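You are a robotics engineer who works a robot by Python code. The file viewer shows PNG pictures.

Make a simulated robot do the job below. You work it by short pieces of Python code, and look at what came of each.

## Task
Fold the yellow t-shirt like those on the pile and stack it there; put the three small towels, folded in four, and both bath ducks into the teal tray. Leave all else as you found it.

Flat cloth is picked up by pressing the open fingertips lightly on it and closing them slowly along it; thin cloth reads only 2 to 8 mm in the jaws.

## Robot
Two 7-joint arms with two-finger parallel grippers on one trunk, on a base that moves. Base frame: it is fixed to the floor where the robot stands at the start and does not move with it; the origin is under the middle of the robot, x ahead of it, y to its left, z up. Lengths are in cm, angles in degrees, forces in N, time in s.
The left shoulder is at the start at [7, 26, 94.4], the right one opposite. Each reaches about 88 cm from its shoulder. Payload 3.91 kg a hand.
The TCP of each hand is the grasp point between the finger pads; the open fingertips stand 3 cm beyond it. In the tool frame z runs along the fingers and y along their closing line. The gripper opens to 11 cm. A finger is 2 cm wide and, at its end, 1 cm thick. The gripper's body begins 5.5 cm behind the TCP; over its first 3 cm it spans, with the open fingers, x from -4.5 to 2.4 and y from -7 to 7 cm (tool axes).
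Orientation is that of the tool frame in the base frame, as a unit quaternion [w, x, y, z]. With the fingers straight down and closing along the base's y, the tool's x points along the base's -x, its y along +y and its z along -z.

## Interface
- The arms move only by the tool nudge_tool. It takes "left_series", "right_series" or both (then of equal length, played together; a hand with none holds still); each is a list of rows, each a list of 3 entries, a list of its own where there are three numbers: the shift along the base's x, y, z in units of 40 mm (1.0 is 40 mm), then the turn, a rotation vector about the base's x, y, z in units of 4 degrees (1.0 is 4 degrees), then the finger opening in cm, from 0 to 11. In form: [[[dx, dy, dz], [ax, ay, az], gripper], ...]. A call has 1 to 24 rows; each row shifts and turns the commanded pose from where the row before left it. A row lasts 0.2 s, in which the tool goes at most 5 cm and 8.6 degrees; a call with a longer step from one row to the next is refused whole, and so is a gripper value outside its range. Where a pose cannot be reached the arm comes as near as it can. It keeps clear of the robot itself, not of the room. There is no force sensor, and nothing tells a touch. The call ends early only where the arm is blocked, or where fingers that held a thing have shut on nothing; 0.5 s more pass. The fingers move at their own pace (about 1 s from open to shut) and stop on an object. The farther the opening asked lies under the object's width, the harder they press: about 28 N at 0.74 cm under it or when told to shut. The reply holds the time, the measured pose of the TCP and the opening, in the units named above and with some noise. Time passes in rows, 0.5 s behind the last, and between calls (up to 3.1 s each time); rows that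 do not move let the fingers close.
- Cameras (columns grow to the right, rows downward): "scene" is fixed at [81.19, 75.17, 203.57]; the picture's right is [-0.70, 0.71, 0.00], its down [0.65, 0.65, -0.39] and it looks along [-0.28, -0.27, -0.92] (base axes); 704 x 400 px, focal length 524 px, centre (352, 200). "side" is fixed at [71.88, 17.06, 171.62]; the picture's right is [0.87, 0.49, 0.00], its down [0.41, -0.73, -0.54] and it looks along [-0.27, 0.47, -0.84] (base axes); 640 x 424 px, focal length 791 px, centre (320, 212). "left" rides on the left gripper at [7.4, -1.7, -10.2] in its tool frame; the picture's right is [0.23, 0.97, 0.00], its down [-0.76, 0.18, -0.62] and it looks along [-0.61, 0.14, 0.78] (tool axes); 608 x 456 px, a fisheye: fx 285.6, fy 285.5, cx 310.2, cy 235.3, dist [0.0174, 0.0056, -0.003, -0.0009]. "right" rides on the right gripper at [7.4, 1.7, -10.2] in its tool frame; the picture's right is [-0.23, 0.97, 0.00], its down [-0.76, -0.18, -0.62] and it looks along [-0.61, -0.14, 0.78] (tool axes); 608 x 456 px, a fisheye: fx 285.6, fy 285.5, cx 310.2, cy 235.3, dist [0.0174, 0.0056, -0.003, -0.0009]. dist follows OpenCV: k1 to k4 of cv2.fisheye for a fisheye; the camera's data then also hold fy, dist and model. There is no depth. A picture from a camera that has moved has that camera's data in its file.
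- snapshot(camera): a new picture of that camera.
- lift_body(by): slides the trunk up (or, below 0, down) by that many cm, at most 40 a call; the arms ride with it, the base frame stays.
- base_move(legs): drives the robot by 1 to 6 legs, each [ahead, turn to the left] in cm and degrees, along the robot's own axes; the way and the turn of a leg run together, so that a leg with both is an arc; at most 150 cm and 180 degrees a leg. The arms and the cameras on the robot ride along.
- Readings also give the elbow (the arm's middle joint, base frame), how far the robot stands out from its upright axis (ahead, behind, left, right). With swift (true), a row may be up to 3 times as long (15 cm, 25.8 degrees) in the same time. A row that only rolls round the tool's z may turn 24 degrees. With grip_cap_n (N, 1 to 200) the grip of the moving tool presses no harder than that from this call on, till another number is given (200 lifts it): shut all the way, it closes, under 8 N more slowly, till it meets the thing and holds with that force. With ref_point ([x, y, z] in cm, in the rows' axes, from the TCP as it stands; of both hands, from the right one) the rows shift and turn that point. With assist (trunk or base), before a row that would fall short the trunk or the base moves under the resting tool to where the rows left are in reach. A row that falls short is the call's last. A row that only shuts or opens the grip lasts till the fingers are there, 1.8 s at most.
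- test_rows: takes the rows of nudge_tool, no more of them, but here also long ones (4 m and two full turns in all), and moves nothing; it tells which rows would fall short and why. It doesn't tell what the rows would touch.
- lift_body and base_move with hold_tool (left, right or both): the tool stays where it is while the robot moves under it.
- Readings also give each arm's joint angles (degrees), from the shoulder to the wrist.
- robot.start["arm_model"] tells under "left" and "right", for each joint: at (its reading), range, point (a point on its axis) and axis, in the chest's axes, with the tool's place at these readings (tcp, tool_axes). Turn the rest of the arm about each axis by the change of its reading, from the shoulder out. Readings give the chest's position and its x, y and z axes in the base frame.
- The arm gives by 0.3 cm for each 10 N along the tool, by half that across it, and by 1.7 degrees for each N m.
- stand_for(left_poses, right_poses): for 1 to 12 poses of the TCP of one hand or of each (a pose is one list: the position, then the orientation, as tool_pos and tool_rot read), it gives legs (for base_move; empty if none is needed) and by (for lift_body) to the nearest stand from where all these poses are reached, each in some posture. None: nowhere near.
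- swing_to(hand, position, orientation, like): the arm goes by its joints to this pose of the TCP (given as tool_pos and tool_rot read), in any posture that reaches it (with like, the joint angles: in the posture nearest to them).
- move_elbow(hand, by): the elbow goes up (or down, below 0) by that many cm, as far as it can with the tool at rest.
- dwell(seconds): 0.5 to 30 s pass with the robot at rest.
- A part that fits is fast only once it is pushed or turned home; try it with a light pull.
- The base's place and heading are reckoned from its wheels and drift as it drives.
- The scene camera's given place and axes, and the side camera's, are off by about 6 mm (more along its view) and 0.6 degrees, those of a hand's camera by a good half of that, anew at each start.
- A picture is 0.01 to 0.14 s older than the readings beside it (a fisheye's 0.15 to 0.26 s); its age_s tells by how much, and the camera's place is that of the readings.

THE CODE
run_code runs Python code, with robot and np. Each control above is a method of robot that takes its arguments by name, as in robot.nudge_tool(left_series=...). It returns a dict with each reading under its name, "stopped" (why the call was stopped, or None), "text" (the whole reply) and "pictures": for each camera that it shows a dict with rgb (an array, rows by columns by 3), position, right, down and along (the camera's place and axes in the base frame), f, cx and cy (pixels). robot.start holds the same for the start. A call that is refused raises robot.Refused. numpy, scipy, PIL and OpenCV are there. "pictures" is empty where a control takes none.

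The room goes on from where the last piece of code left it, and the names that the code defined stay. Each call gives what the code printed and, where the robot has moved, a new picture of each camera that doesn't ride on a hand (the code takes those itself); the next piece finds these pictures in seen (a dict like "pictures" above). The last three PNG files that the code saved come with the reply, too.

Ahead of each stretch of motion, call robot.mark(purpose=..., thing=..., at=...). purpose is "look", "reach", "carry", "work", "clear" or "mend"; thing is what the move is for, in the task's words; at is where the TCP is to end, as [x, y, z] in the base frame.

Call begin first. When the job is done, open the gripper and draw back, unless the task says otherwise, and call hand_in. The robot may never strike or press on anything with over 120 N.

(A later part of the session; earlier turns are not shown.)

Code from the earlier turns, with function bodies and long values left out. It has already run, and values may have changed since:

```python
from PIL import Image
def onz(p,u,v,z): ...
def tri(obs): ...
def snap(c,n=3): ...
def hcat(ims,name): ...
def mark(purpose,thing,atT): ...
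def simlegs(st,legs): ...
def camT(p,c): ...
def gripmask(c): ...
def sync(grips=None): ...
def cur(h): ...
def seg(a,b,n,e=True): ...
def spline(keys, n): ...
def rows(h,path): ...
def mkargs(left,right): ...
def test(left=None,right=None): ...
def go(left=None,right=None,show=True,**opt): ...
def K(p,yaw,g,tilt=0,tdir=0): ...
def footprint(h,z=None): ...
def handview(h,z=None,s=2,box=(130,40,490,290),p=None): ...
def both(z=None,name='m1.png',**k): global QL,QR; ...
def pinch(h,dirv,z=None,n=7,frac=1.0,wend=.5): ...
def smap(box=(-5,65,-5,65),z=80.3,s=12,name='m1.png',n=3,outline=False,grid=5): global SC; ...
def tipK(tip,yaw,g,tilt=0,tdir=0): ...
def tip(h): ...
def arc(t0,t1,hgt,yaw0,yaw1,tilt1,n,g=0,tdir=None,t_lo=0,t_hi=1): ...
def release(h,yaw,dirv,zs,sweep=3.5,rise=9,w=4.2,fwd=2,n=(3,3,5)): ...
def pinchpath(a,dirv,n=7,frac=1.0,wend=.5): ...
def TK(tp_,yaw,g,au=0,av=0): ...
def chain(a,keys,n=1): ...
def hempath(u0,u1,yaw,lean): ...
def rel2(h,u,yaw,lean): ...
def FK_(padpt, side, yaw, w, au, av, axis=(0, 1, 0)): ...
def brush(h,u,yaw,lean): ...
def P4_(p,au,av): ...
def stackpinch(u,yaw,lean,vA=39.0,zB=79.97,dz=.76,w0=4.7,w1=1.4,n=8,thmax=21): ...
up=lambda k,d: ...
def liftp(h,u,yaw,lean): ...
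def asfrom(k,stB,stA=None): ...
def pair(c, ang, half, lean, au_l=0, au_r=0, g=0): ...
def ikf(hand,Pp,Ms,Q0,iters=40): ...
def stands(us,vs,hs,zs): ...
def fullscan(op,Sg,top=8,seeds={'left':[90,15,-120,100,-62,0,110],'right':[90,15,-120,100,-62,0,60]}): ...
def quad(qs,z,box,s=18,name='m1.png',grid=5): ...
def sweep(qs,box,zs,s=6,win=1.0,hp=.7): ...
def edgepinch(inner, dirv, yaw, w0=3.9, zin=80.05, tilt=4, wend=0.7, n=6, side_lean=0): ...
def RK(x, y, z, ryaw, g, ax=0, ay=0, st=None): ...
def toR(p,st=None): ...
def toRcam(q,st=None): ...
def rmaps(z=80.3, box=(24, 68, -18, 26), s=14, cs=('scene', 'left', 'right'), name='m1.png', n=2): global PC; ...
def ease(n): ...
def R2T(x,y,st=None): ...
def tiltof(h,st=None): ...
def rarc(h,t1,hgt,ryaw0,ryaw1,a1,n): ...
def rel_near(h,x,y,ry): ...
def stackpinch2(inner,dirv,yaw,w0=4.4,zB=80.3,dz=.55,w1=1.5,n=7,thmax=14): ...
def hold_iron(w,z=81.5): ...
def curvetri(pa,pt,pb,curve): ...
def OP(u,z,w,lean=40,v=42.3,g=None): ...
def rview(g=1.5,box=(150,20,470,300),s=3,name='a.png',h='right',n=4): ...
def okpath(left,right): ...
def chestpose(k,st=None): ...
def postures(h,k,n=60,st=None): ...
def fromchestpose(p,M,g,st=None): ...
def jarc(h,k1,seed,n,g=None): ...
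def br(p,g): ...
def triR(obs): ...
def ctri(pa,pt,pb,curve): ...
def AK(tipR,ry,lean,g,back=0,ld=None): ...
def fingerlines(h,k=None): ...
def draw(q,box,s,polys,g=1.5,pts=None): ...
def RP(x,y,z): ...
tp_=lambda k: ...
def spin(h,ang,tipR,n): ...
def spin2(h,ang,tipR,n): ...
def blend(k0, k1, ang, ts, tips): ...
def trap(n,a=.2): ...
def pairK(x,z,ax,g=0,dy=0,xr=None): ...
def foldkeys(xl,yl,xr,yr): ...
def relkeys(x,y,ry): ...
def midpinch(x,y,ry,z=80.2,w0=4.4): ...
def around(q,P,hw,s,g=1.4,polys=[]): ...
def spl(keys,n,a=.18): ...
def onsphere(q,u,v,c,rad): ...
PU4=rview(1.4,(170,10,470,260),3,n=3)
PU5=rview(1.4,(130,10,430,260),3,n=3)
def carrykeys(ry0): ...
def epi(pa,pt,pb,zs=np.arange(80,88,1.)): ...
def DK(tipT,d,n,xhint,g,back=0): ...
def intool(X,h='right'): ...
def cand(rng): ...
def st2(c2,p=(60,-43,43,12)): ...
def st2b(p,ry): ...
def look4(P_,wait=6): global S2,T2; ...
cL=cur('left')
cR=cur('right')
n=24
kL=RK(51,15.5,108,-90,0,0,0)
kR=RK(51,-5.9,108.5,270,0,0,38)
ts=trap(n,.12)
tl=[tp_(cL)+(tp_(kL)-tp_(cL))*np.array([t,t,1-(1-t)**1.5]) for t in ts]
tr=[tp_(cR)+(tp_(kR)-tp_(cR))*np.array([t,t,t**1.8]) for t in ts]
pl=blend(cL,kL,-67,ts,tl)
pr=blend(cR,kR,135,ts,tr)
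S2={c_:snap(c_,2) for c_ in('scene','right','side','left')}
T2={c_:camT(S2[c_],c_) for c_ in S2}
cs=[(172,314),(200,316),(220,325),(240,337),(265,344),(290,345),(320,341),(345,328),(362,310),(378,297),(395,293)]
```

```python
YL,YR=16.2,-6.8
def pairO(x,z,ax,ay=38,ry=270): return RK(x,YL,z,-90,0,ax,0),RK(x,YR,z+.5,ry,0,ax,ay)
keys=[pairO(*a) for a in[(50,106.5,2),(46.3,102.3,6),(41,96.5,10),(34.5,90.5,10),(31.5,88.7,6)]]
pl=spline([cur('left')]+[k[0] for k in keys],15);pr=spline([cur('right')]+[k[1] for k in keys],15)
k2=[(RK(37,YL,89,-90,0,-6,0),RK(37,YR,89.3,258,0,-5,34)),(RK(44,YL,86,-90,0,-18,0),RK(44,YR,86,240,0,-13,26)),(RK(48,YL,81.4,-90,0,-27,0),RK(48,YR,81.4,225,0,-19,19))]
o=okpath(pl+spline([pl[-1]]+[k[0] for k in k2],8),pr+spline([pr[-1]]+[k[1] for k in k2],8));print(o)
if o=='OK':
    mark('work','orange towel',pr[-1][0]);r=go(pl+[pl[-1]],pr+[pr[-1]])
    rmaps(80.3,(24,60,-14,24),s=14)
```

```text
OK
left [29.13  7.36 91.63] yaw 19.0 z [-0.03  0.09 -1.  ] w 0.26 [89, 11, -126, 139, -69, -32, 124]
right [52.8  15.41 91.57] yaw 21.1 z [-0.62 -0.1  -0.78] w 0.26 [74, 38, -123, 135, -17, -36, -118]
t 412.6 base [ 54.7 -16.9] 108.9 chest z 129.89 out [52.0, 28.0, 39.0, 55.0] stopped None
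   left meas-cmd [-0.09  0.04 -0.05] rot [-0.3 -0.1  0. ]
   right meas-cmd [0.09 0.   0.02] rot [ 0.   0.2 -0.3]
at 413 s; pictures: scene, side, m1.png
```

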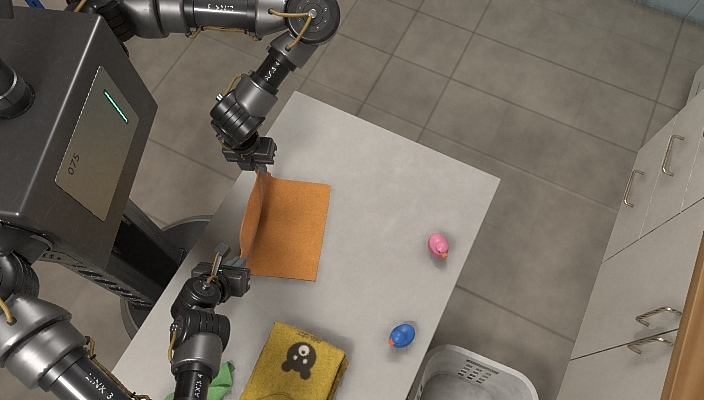

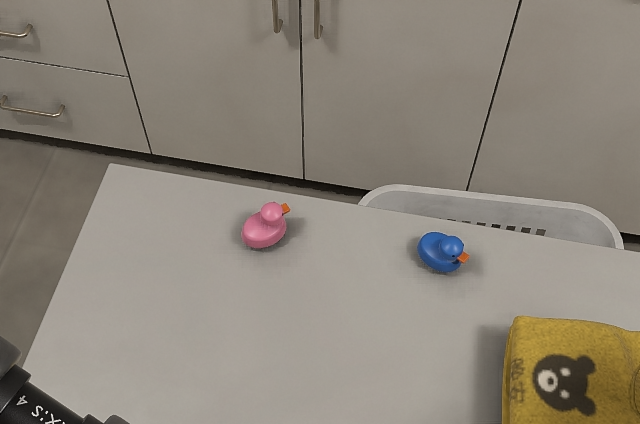

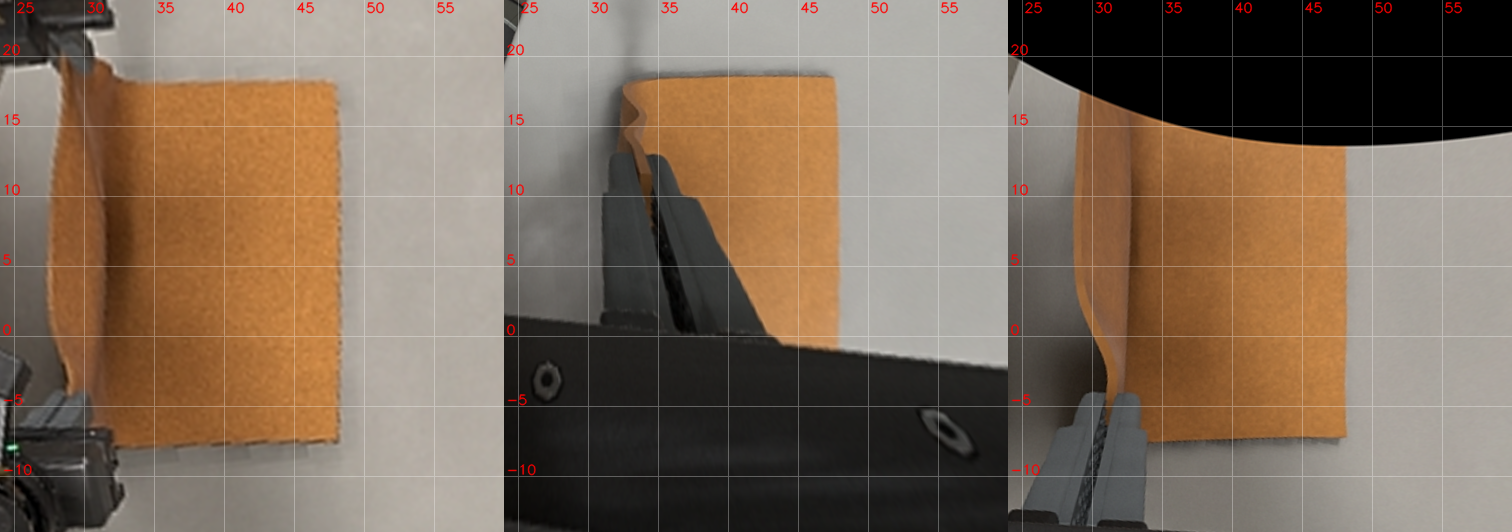

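```python
xl,yl,xr,yr=45.3,17.25,46.9,-6.2
kl=[RK(xl-9,16.7,88.9,-90,0,-6,0),RK(xl-4,17.0,86.4,-90,0,-18,0),RK(xl-.9,yl,83.4,-89,0,-25,0),RK(xl,yl,81.4,-89,0,-27,0)]
kr=[RK(xr-10,-6.7,90.0,260,0,-5,36),RK(xr-4.6,-6.4,87.3,245,0,-13,29),RK(xr-1.1,yr,83.7,232,0,-18,22),RK(xr,yr,81.4,226,0,-20,20)]
pl=spline([cur('left')]+kl,12);pr=spline([cur('right')]+kr,12)
print([float(round(np.linalg.norm(tp_(a)-tp_(b)),1)) for a,b in zip(pl,pr)])
r=test(pl,pr)
if 'every row' in r['text']:
    mark('work','orange towel',pr[-1][0]);r=go(pl+[pl[-1]],pr+[pr[-1]])
    rmaps(80.5,(28,58,-14,24),s=16)
```

```text
[23.1, 23.2, 23.3, 23.4, 23.5, 23.5, 23.4, 23.4, 23.5, 23.5, 23.5, 23.5]
left_series 12 max step 2.3 cm 4.1 deg
right_series 12 max step 2.3 cm 7.0 deg
every row is in reach
left [23.13 21.62 84.03] yaw 19.7 z [ 0.15 -0.43 -0.89] w 0.26 [82, 10, -128, 72, -63, 28, 63]
right [46.   30.7  84.06] yaw -25.2 z [-0.21 -0.43 -0.88] w 0.26 [81, 12, -123, 77, -43, 25, -67]
t 415.5 base [ 54.7 -16.9] 108.9 chest z 129.74 out [62.0, 28.0, 39.0, 40.0] stopped None
   left meas-cmd [-0.08 -0.   -0.04] rot [ 0.2 -0.2 -0.1]
   right meas-cmd [ 0.06 -0.03  0.02] rot [-0.1  0.1  0. ]
at 416 s; pictures: scene, side, m1.png
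```

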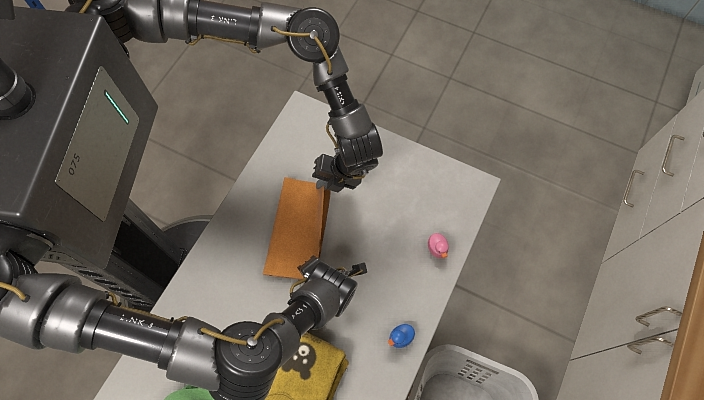

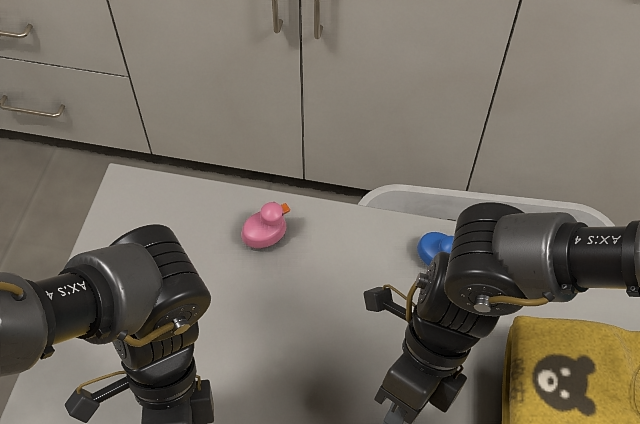

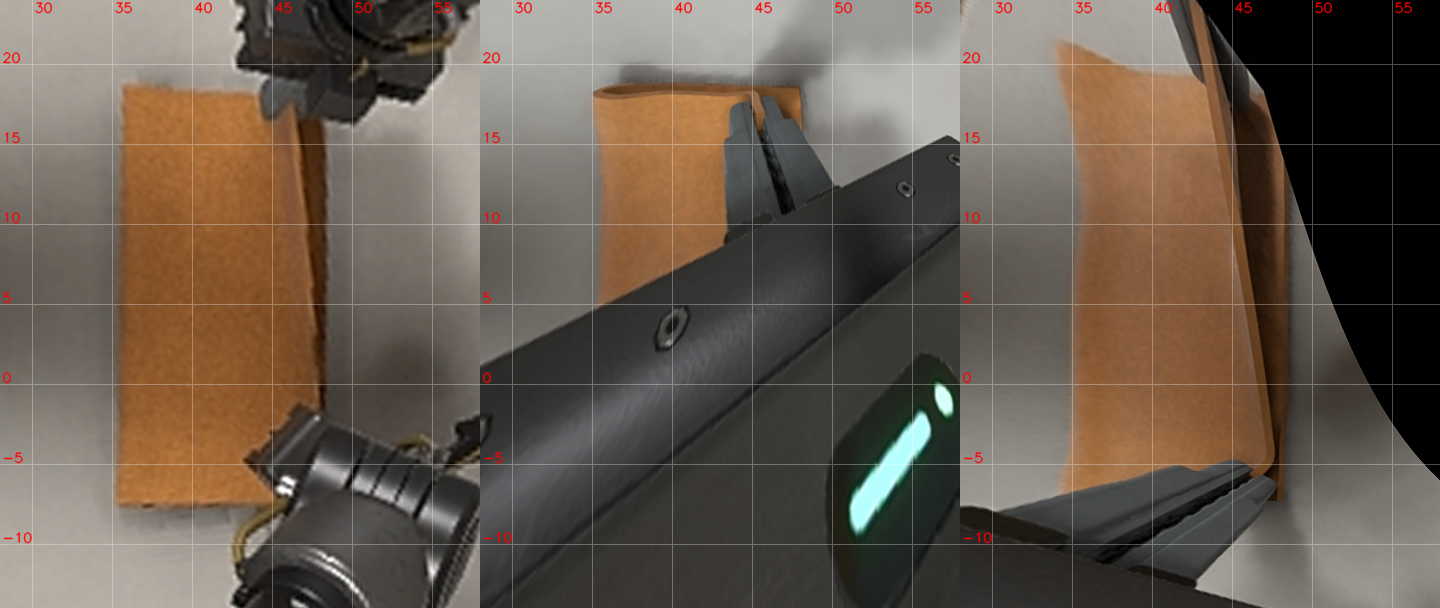

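```python
rl=relkeys(xl,yl,-89)
def relD(x,y,ry,dr):
    d=np.array([np.cos(np.radians(dr)),np.sin(np.radians(dr))]);out=[]
    for s,z,w,a in[(.1,81.6,1.4,26),(.4,81.8,2.2,23),(1.1,82.0,2.4,18),(1.9,82.7,2.4,12),(2.2,84.2,2.4,7)]: out.append(RK(x+s*d[0],y+s*d[1],z,ry,w,-a*d[0],-a*d[1]))
    return out
rr=relD(xr,yr,226,-44)
kLp=RK(45,25,97,-75,3.5,8,-28)
kRp=RK(41.7,5.5,86,180,4.4,0,0)
pl=rl+spline([rl[-1],RK(47.5,20,88.5,-88,3,-2,-5),kLp],11)
pr=rr+spline([rr[-1],RK(46.5,-3,87.5,208,3.2,-2,2),kRp],11)
r=test(pl,pr)
if 'every row' in r['text']:
    mark('clear','orange towel',rr[-1][0]);r=go(pl,pr+[pr[-1]])
    rmaps(80.6,(28,58,-14,24),s=16)
```

```text
left_series 16 max step 2.1 cm 6.0 deg
right_series 16 max step 1.9 cm 6.0 deg
every row is in reach
left [15.11 16.76 99.57] yaw 33.6 z [ 0.4   0.28 -0.87] w 3.56 [96, 60, -116, 122, -43, 0, 74]
right [35.95 20.7  89.04] yaw -71.1 z [ 0. -0. -1.] w 4.32 [84, -11, -114, 88, -67, -5, 9]
t 419.4 base [ 54.7 -16.9] 108.9 chest z 129.89 out [52.0, 28.0, 65.0, 33.0] stopped None
   left meas-cmd [-0.11  0.05 -0.05] rot [-0.1 -0.1 -0.2]
   right meas-cmd [ 0.02 -0.04  0.04] rot [-0.1 -0.1 -0.1]
at 419 s; pictures: scene, side, m1.png
```

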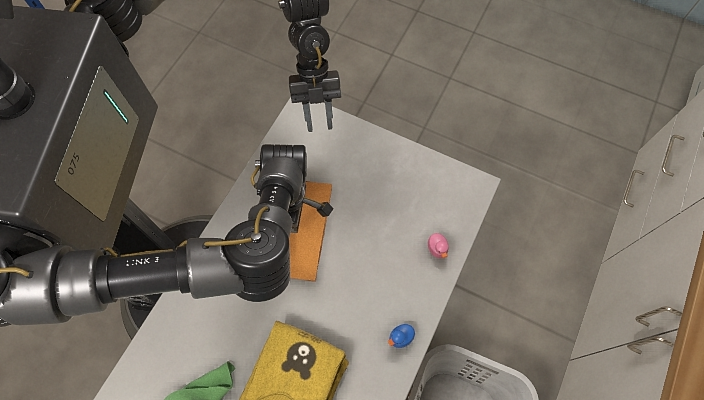

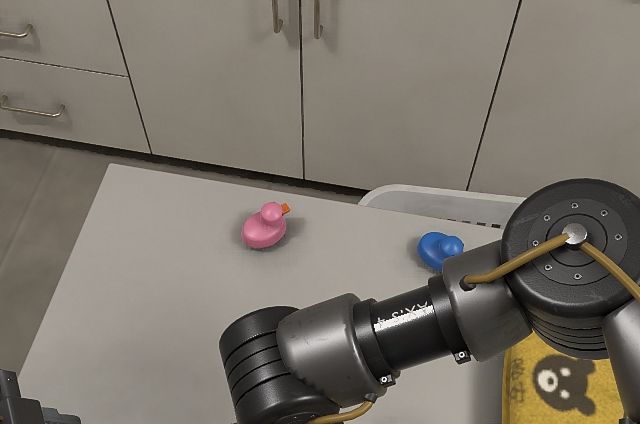

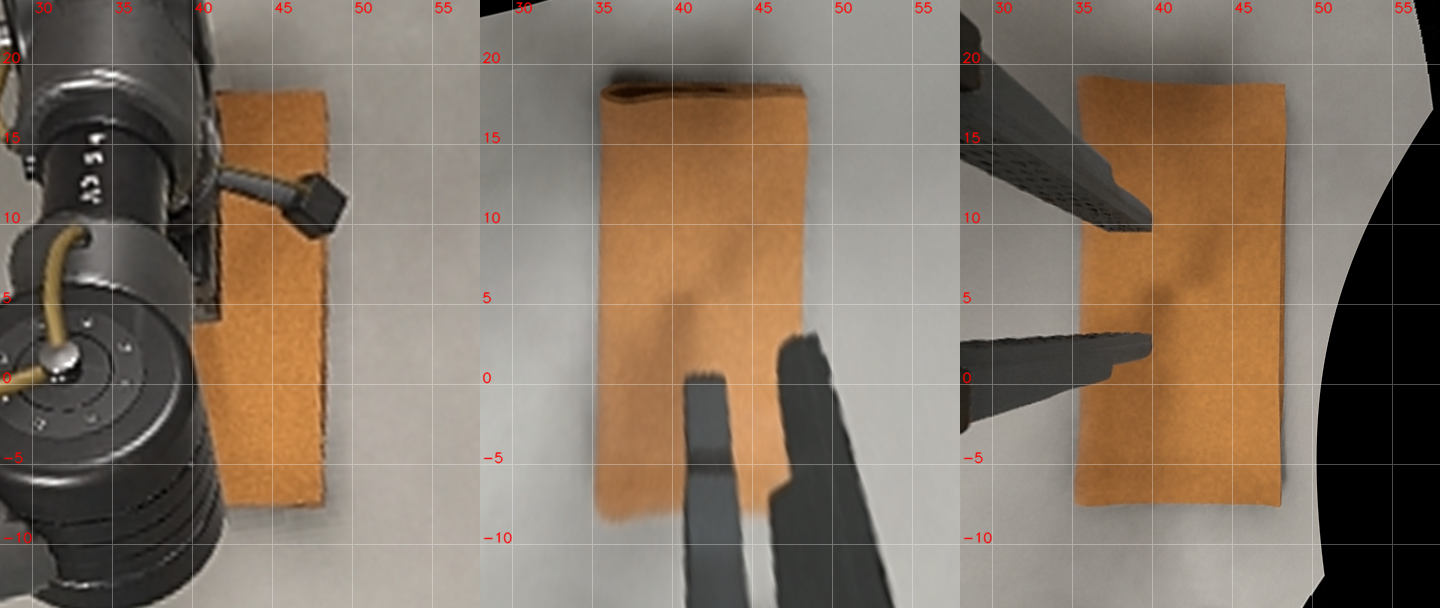

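```python
k0,cl=midpinch(41.7,5.55,179.5)
mark('reach','orange towel',k0[0])
pa=spline([cur('right'),up(k0,1.5),k0],5)+[k0]+cl
r=go(None,pa)
PT=rview(1.2,(150,20,470,300),3)
```

```text
left [15.1  16.68 99.58] yaw 33.6 z [ 0.4   0.28 -0.87] w 3.56 [96, 60, -116, 122, -43, 0, 74]
right [35.82 20.65 83.63] yaw -71.8 z [ 0.  0. -1.] w 0.82 [79, -13, -119, 81, -62, -7, 5]
t 423.3 base [ 54.7 -16.9] 108.9 chest z 129.81 out [52.0, 28.0, 65.0, 33.0] stopped None
   right meas-cmd [-0.06 -0.08  0.43] rot [ 0.2 -0.1 -0.2]
at 423 s; pictures: scene, side, a.png
```

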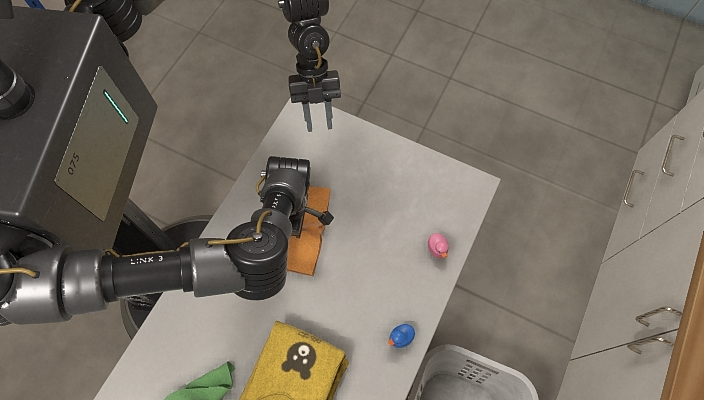

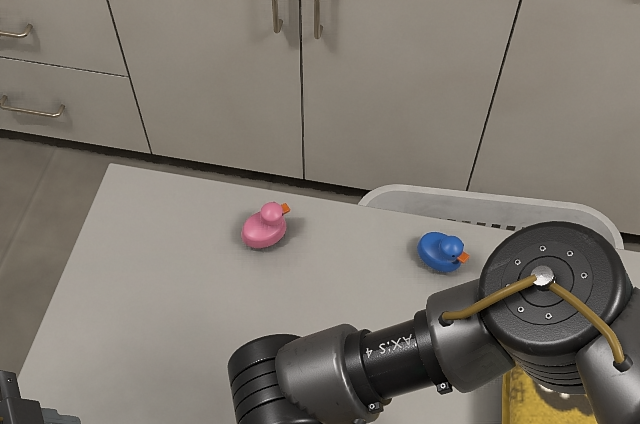

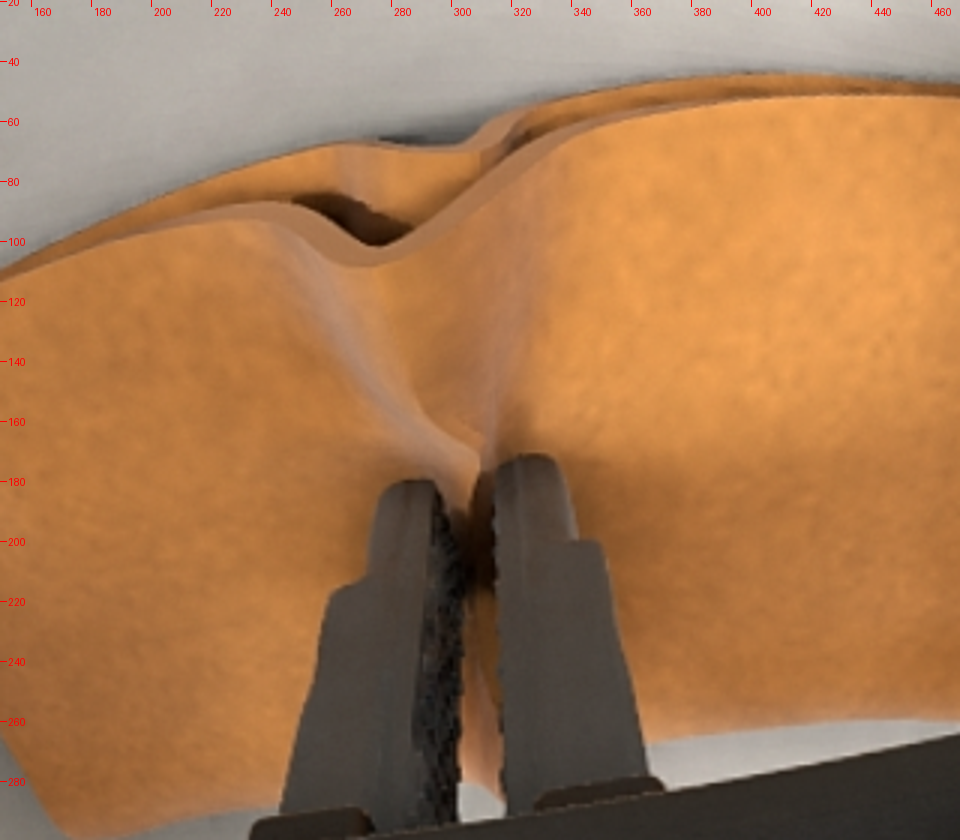

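```python
k1=RK(41.8,5.4,86.5,179.5,0)
mark('carry','orange towel',k1[0])
r=go(None,seg(cur('right'),k1,5)+[k1])
PT=rview(1.2,(150,0,470,300),3,n=2)
```

```text
left [15.1  16.73 99.58] yaw 33.6 z [ 0.4   0.28 -0.87] w 3.56 [96, 60, -116, 122, -43, 0, 74]
right [35.98 20.84 89.58] yaw -71.9 z [ 0.  0. -1.] w 0.82 [85, -11, -113, 88, -68, -4, 10]
t 424.7 base [ 54.7 -16.9] 108.9 chest z 129.81 out [52.0, 28.0, 65.0, 33.0] stopped None
   right meas-cmd [-0.01 -0.03  0.08] rot [ 0.1 -0.1 -0.3]
at 425 s; pictures: scene, side, a.png
```

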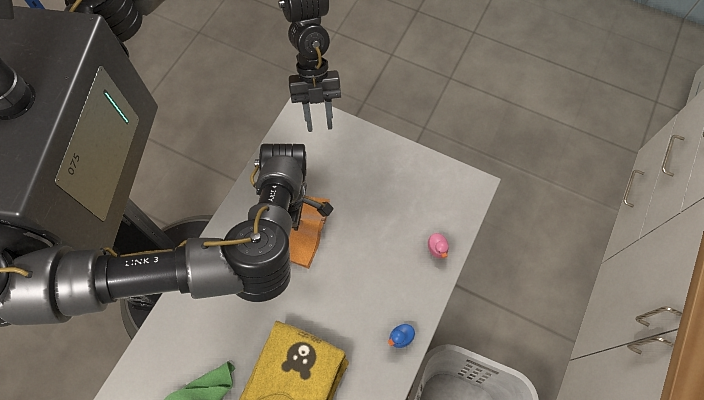

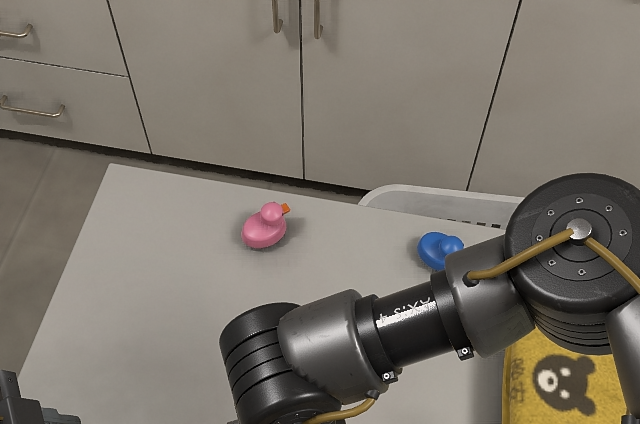

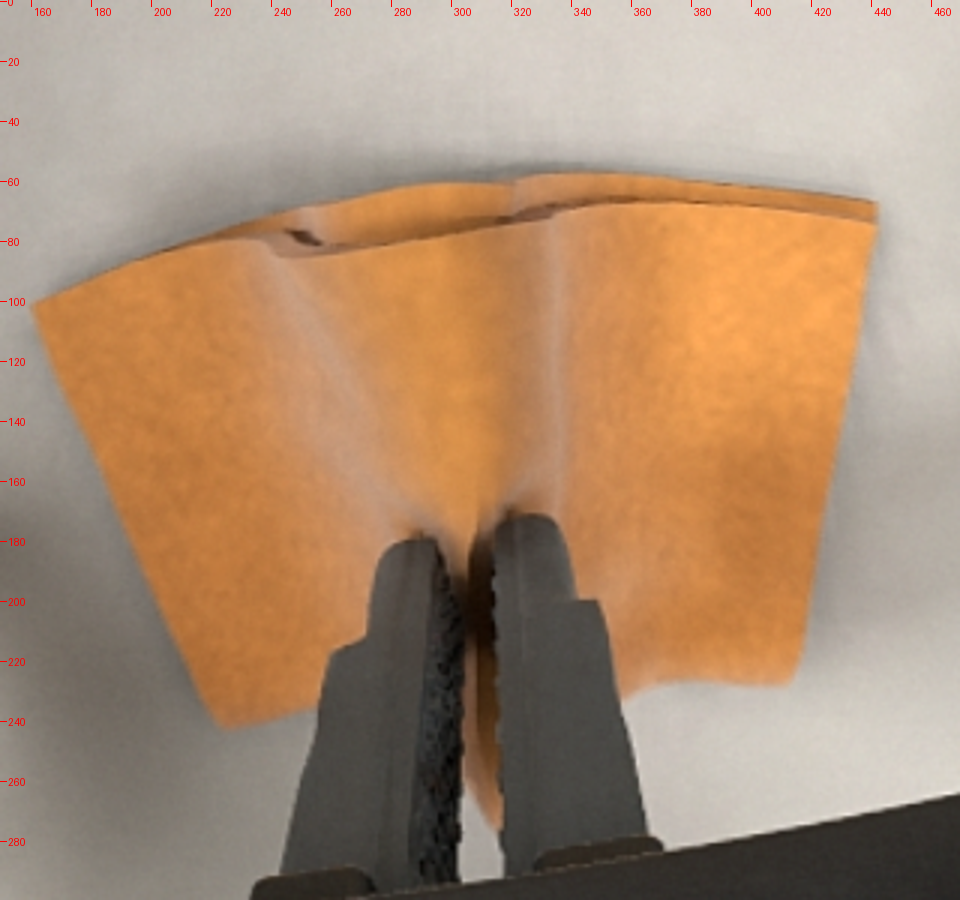

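```python
ks=[RK(43,3.5,95,178,0,2,0),RK(47,-3,103,175,0,5,0)]
mark('carry','orange towel',ks[-1][0])
pa=spline([cur('right')]+ks,9);print(okpath(None,pa))
r=go(None,pa+[pa[-1]])
for i in range(3): snap('side',1)
S2={c:snap(c,1) for c in('scene','right','left','side')};T2={c:camT(S2[c],c) for c in S2}
P_=tip('right')-[0,0,5]
hcat([around(T2['scene'],P_,50,6,1.2),around(T2['left'],P_,75,4,1.2),draw(T2['right'],(210,10,400,250),3,[],1.2)],'a.png')
```

```text
OK
left [15.07 16.71 99.55] yaw 33.7 z [ 0.4   0.28 -0.87] w 3.56 [96, 60, -115, 122, -43, 0, 73]
right [ 42.35  28.18 106.12] yaw -76.0 z [-0.02  0.08 -1.  ] w 0.82 [108, 3, -110, 107, -68, 8, 18]
t 427.2 base [ 54.7 -16.9] 108.9 chest z 129.94 out [55.0, 28.0, 65.0, 33.0] stopped None
   right meas-cmd [ 0.01 -0.09  0.13] rot [-0.  -0.3  0.1]
at 428 s; pictures: scene, side, a.png
```

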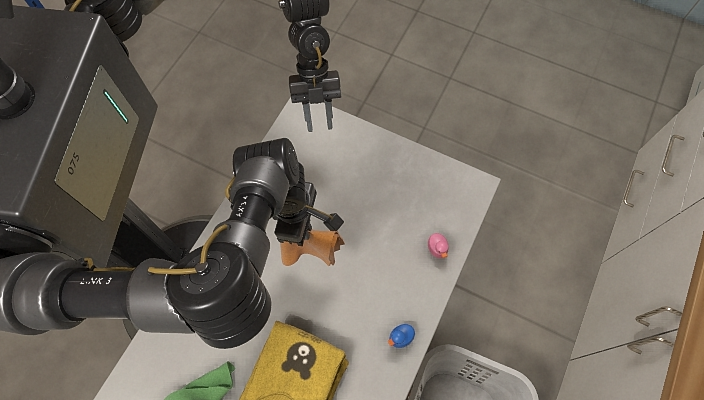

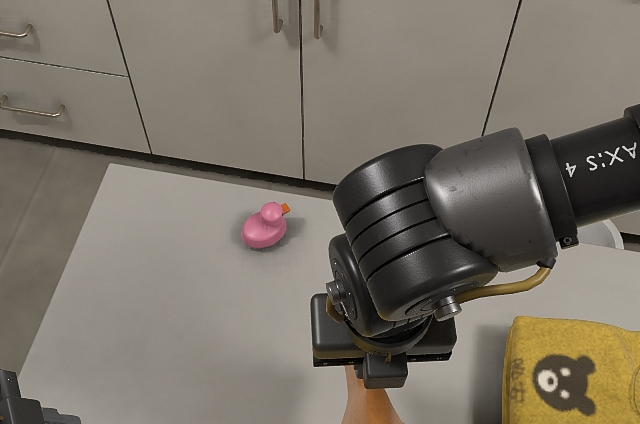

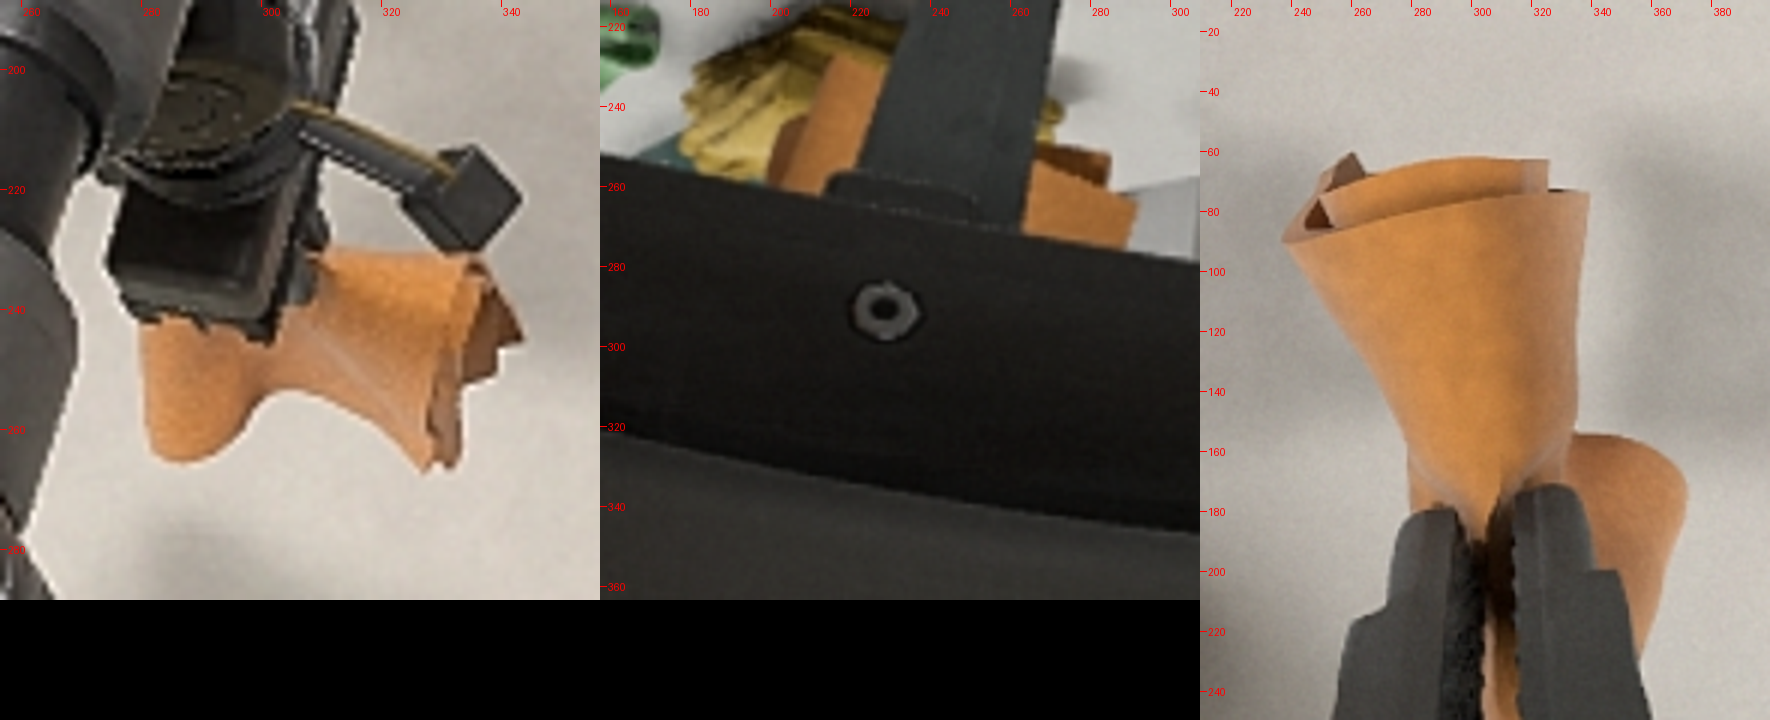

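```python
S2={c:snap(c,3) for c in('scene','right','left','side')};T2={c:camT(S2[c],c) for c in S2}
hcat([draw(T2['scene'],(270,215,355,280),10,[],1.3),draw(T2['left'],(190,215,300,285),7,[],1.5)],'a.png')
draw(T2['right'],(220,40,390,260),5,[],1.3).save('b.png')
t=toR(tip('right'));print(t)
for nm,o in[('-y fold',[(T2['right'],370,170),(T2['scene'],287,264)]),('open a',[(T2['right'],260,61),(T2['scene'],344,246),(T2['left'],292,265)]),('open b',[(T2['scene'],340,251),(T2['left'],285,252)]),('lobe -y',[(T2['right'],339,74),(T2['scene'],328,267)]),('lobe -y inner',[(T2['right'],325,63),(T2['scene'],332,266)]),('lobe +y',[(T2['right'],238,90),(T2['scene'],334,233)])]:
    X,e=triR(o);print(nm,(X-t).round(1),e)
print('+y fold',(toR(onsphere(T2['left'],217,228,tip('right'),13.5))-t).round(1), [ (toR(onz(T2['left'],217,228,z))-t).round(1) for z in(89.5,90.5,91.5)])
```

```text
[ 47.  -3. 103.]
-y fold [ -4.5  -4.  -11.8] [0.16, 0.16]
open a [  7.6   1.6 -10.2] [0.38, 0.4, 0.13]
open b [  6.8   0.6 -12.3] [0.03, 0.03]
lobe -y [  4.6  -3.6 -12. ] [0.12, 0.12]
lobe -y inner [  5.6  -2.8 -13.3] [0.14, 0.14]
lobe +y [ 5.7  2.6 -4.9] [0.46, 0.46]
+y fold [ -4.4   2.2 -12.6] [array([ -4.2,  -0.2, -13.5]), array([ -4.4,   2.4, -12.5]), array([ -4.6,   5. , -11.5])]
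at 429 s; pictures: a.png, b.png
```

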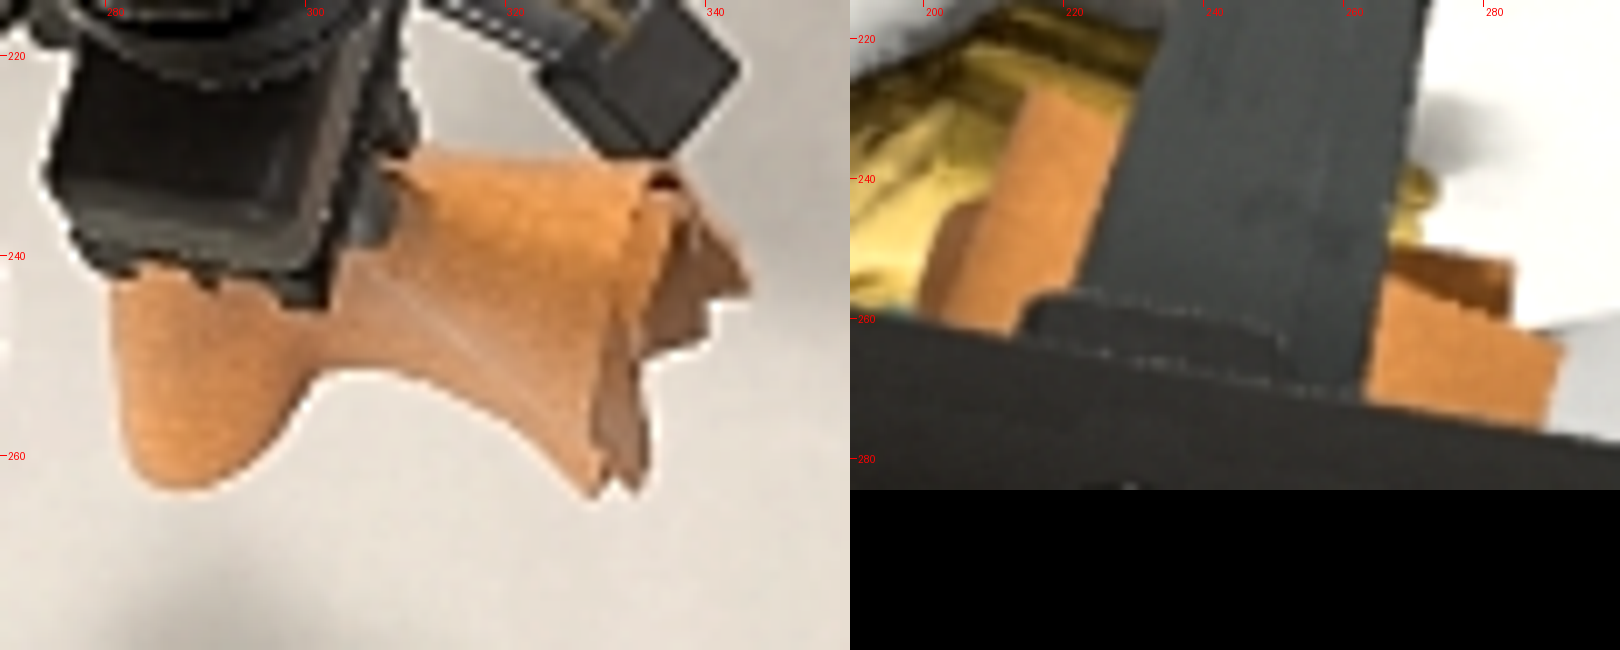

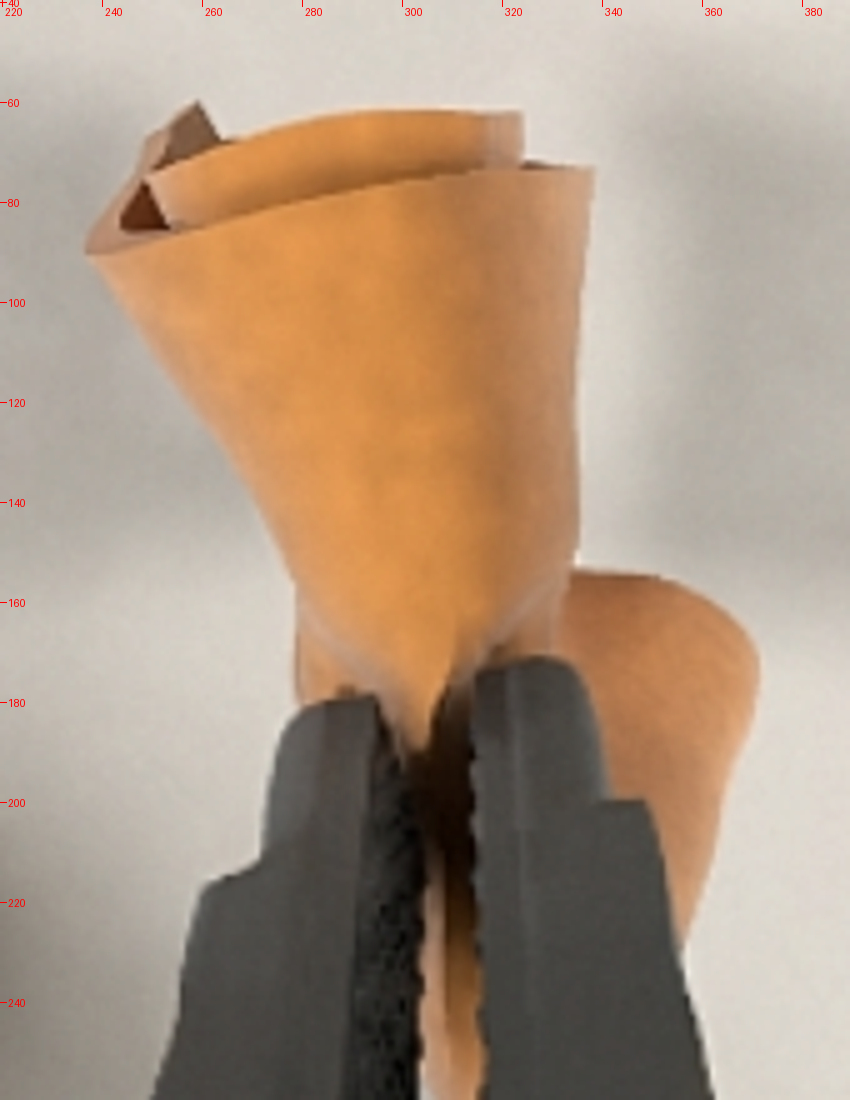

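```python
kC=TK((108.0,42.5,96.6),-90,0,18,-3)
ks=[RK(51,-18,105,172,0,12,0),RK(50,-40,105.5,167,0,16,-4),TK((100.5,43,104.8),-90,0,8,10),TK((106,42.6,101),-90,0,14,4),kC]
pa=spl([cur('right')]+ks,24,.22);r=test(None,pa)
if 'every row' in r['text']:
    mark('carry','orange towel',kC[0]);r=go(None,pa)
    for i in range(3): snap('right',1)
    PV1=rview(1.3,(130,10,490,300),3,n=2)
```

```text
right_series 24 max step 3.9 cm 4.3 deg
every row is in reach
left [15.14 16.74 99.58] yaw 33.6 z [ 0.4   0.28 -0.87] w 3.56 [96, 60, -115, 122, -43, 0, 73]
right [107.15  42.6   99.5 ] yaw -90.6 z [ 0.3  -0.05 -0.95] w 0.79 [112, 71, -135, 81, -78, -4, -62]
t 434.1 base [ 54.7 -16.9] 108.9 chest z 129.9 out [50.0, 28.0, 65.0, 73.0] stopped None
   right meas-cmd [ 0.08 -0.06  0.05] rot [ 0.2  0.2 -0.1]
at 435 s; pictures: scene, side, a.png
```

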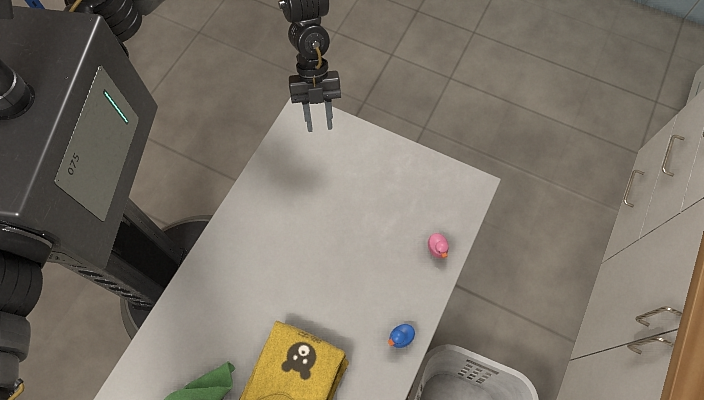

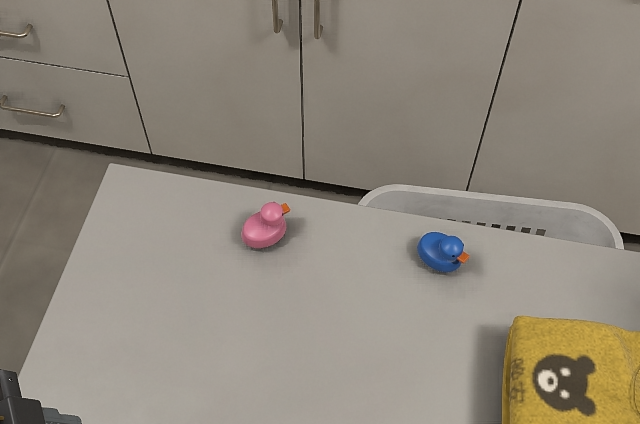

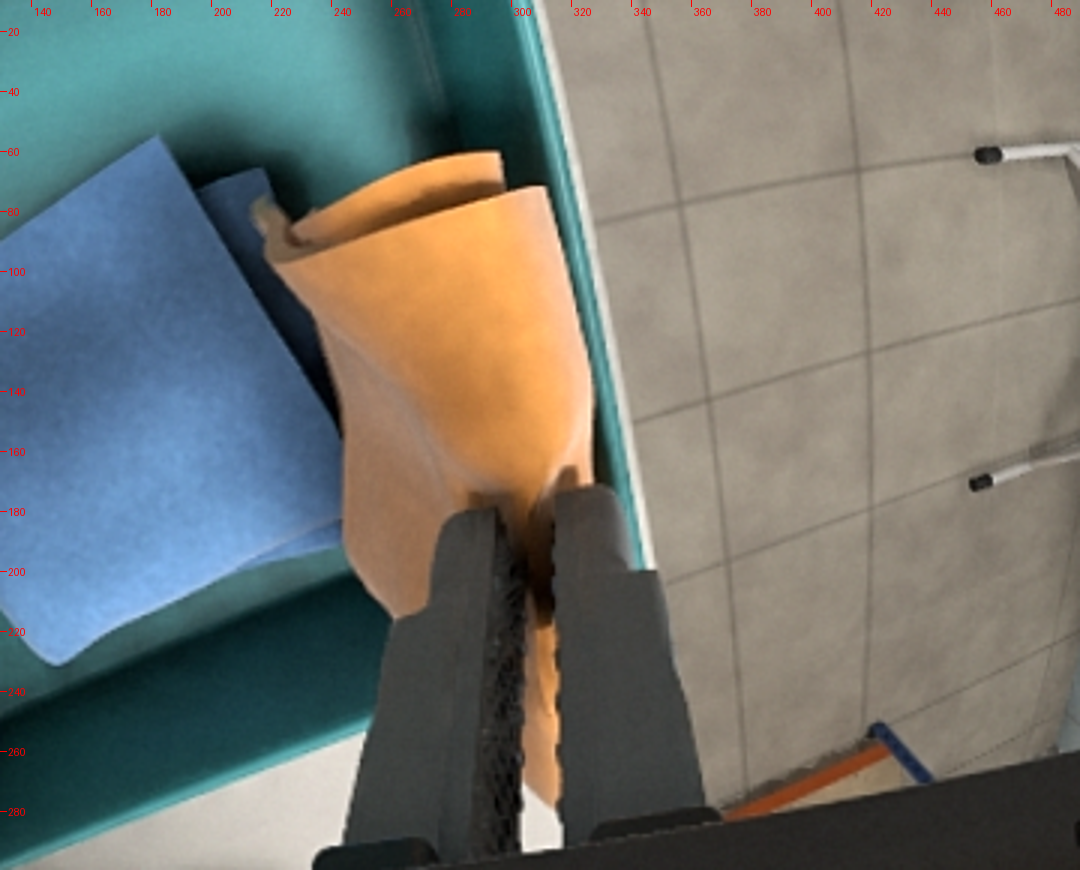

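```python
t=tip('right')
for nm,pt,rad in[('lead fold',(245,187),13.5),('lead open',(216,77),13.2)]: print(nm,onsphere(PV1,*pt,t,rad).round(1))
for nm,a,b in[('top open',(330,63),(183,55)),('2nd open',(366,82),(217,66))]: print(nm,tri([(PU5,*a),(PV1,*b)]))
print('closed fold corner',tri([(PU4,282,194),(PV1,149,231)]))
```

```text
lead fold [104.3  37.9  84.5]
lead open [105.4  48.3  85. ]
top open (array([103.15,  51.  ,  80.94]), [0.05, 0.05])
2nd open (array([105.68,  48.89,  80.7 ]), [0.02, 0.02])
closed fold corner (array([92.98, 36.85, 83.02]), [0.04, 0.04])
at 435 s; pictures: none, as the robot has not moved
```

```python
ks=[TK((108.8,42.6,94.9),-90,0,18,-3),TK((108.0,42.6,93.1),-90,0,20,-3),TK((105.3,42.7,92.0),-90,0,22,-3),TK((100.3,42.9,91.1),-90,0,22,-2)]
pa=spl([cur('right')]+ks,11,.2);print(okpath(None,pa))
mark('carry','orange towel',ks[-1][0])
r=go(None,pa+[pa[-1]])
PV2=rview(1.3,(130,10,490,300),3,n=2)
```

```text
OK
left [15.12 16.75 99.57] yaw 33.6 z [ 0.4   0.28 -0.87] w 3.56 [96, 60, -115, 122, -43, -1, 73]
right [99.24 42.98 93.96] yaw -90.7 z [ 0.37 -0.04 -0.93] w 0.79 [98, 62, -128, 87, -75, -9, -45]
t 438.8 base [ 54.7 -16.9] 108.9 chest z 129.98 out [53.0, 28.0, 65.0, 66.0] stopped None
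   right meas-cmd [ 0.06 -0.02  0.08] rot [-0.1  0.  -0.3]
at 439 s; pictures: scene, side, a.png
```

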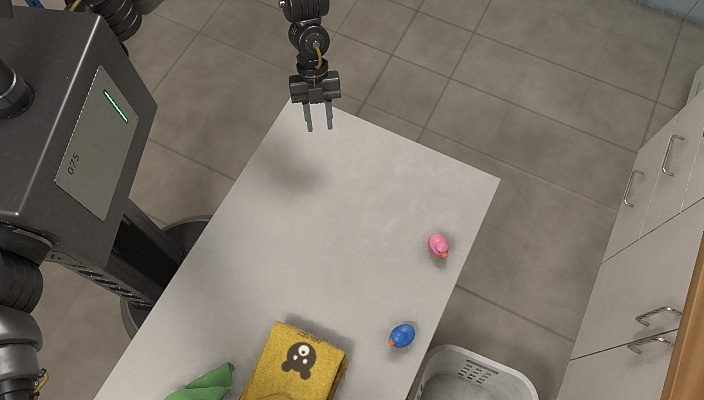

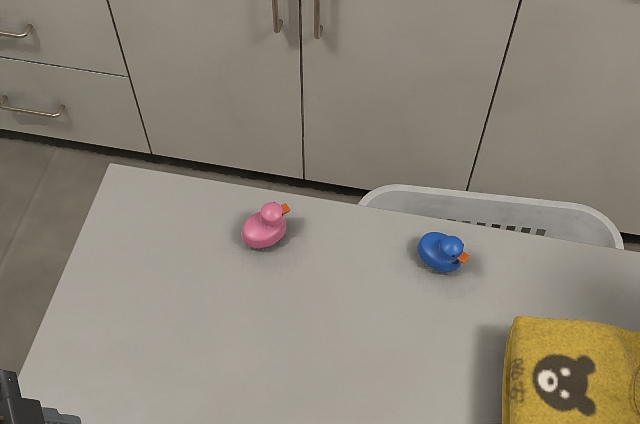

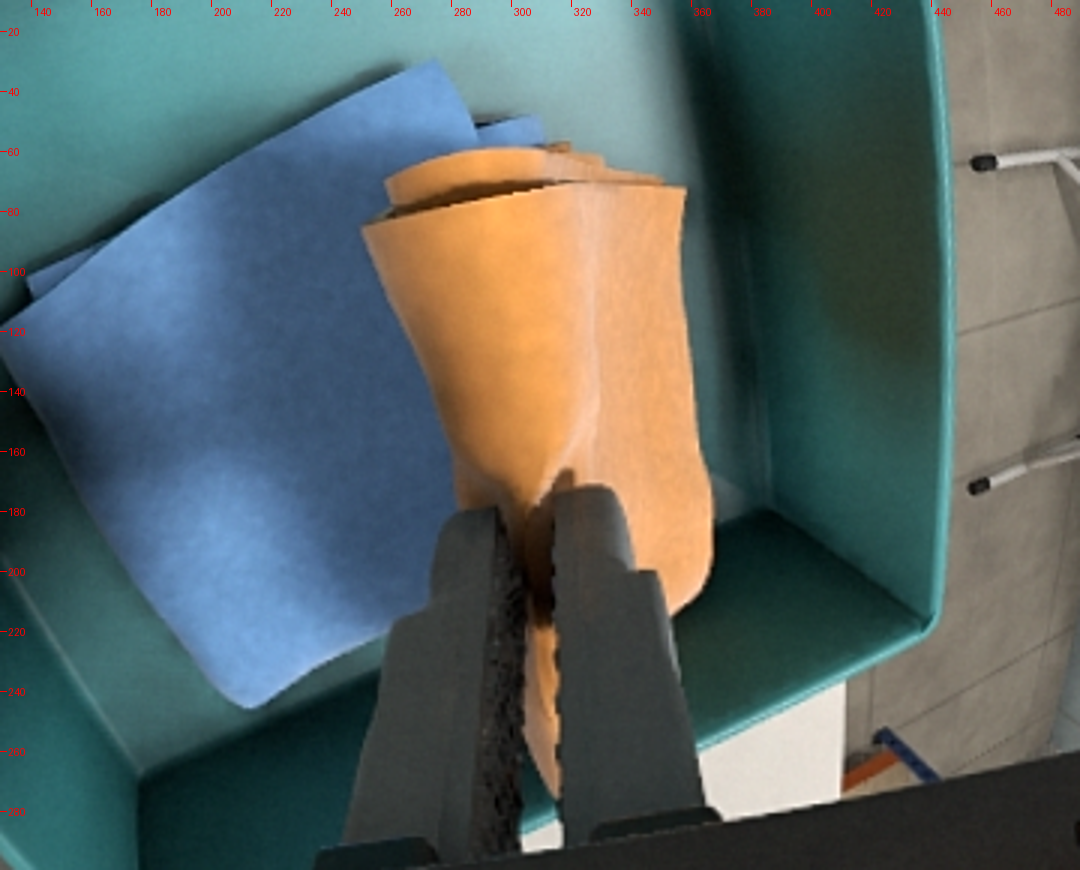

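```python
ks=[TK((96.5,43.2,89.0),-90,0,20,-1),TK((93.8,43.3,86.2),-90,0,17,0),TK((92.9,43.3,84.3),-90,0,14,0)]
pa=spl([cur('right')]+ks,8,.2);print(okpath(None,pa))
mark('carry','orange towel',ks[-1][0])
r=go(None,pa+[pa[-1]])
PV3=rview(1.3,(170,0,530,300),3,n=2)
quad([br(PV3,1.3)],83.3,(86,113,32,56),s=24,name='b.png')
```

```text
OK
left [15.09 16.75 99.57] yaw 33.6 z [ 0.4   0.28 -0.87] w 3.56 [96, 60, -115, 122, -43, 0, 74]
right [92.16 43.3  87.31] yaw -90.3 z [ 0.25  0.   -0.97] w 0.76 [87, 57, -123, 86, -65, -9, -40]
t 440.9 base [ 54.7 -16.9] 108.9 chest z 129.76 out [55.0, 28.0, 65.0, 64.0] stopped None
   right meas-cmd [-0.01  0.    0.1 ] rot [ 0.3 -0.4 -0.3]
at 441 s; pictures: scene, side, a.png, b.png
```

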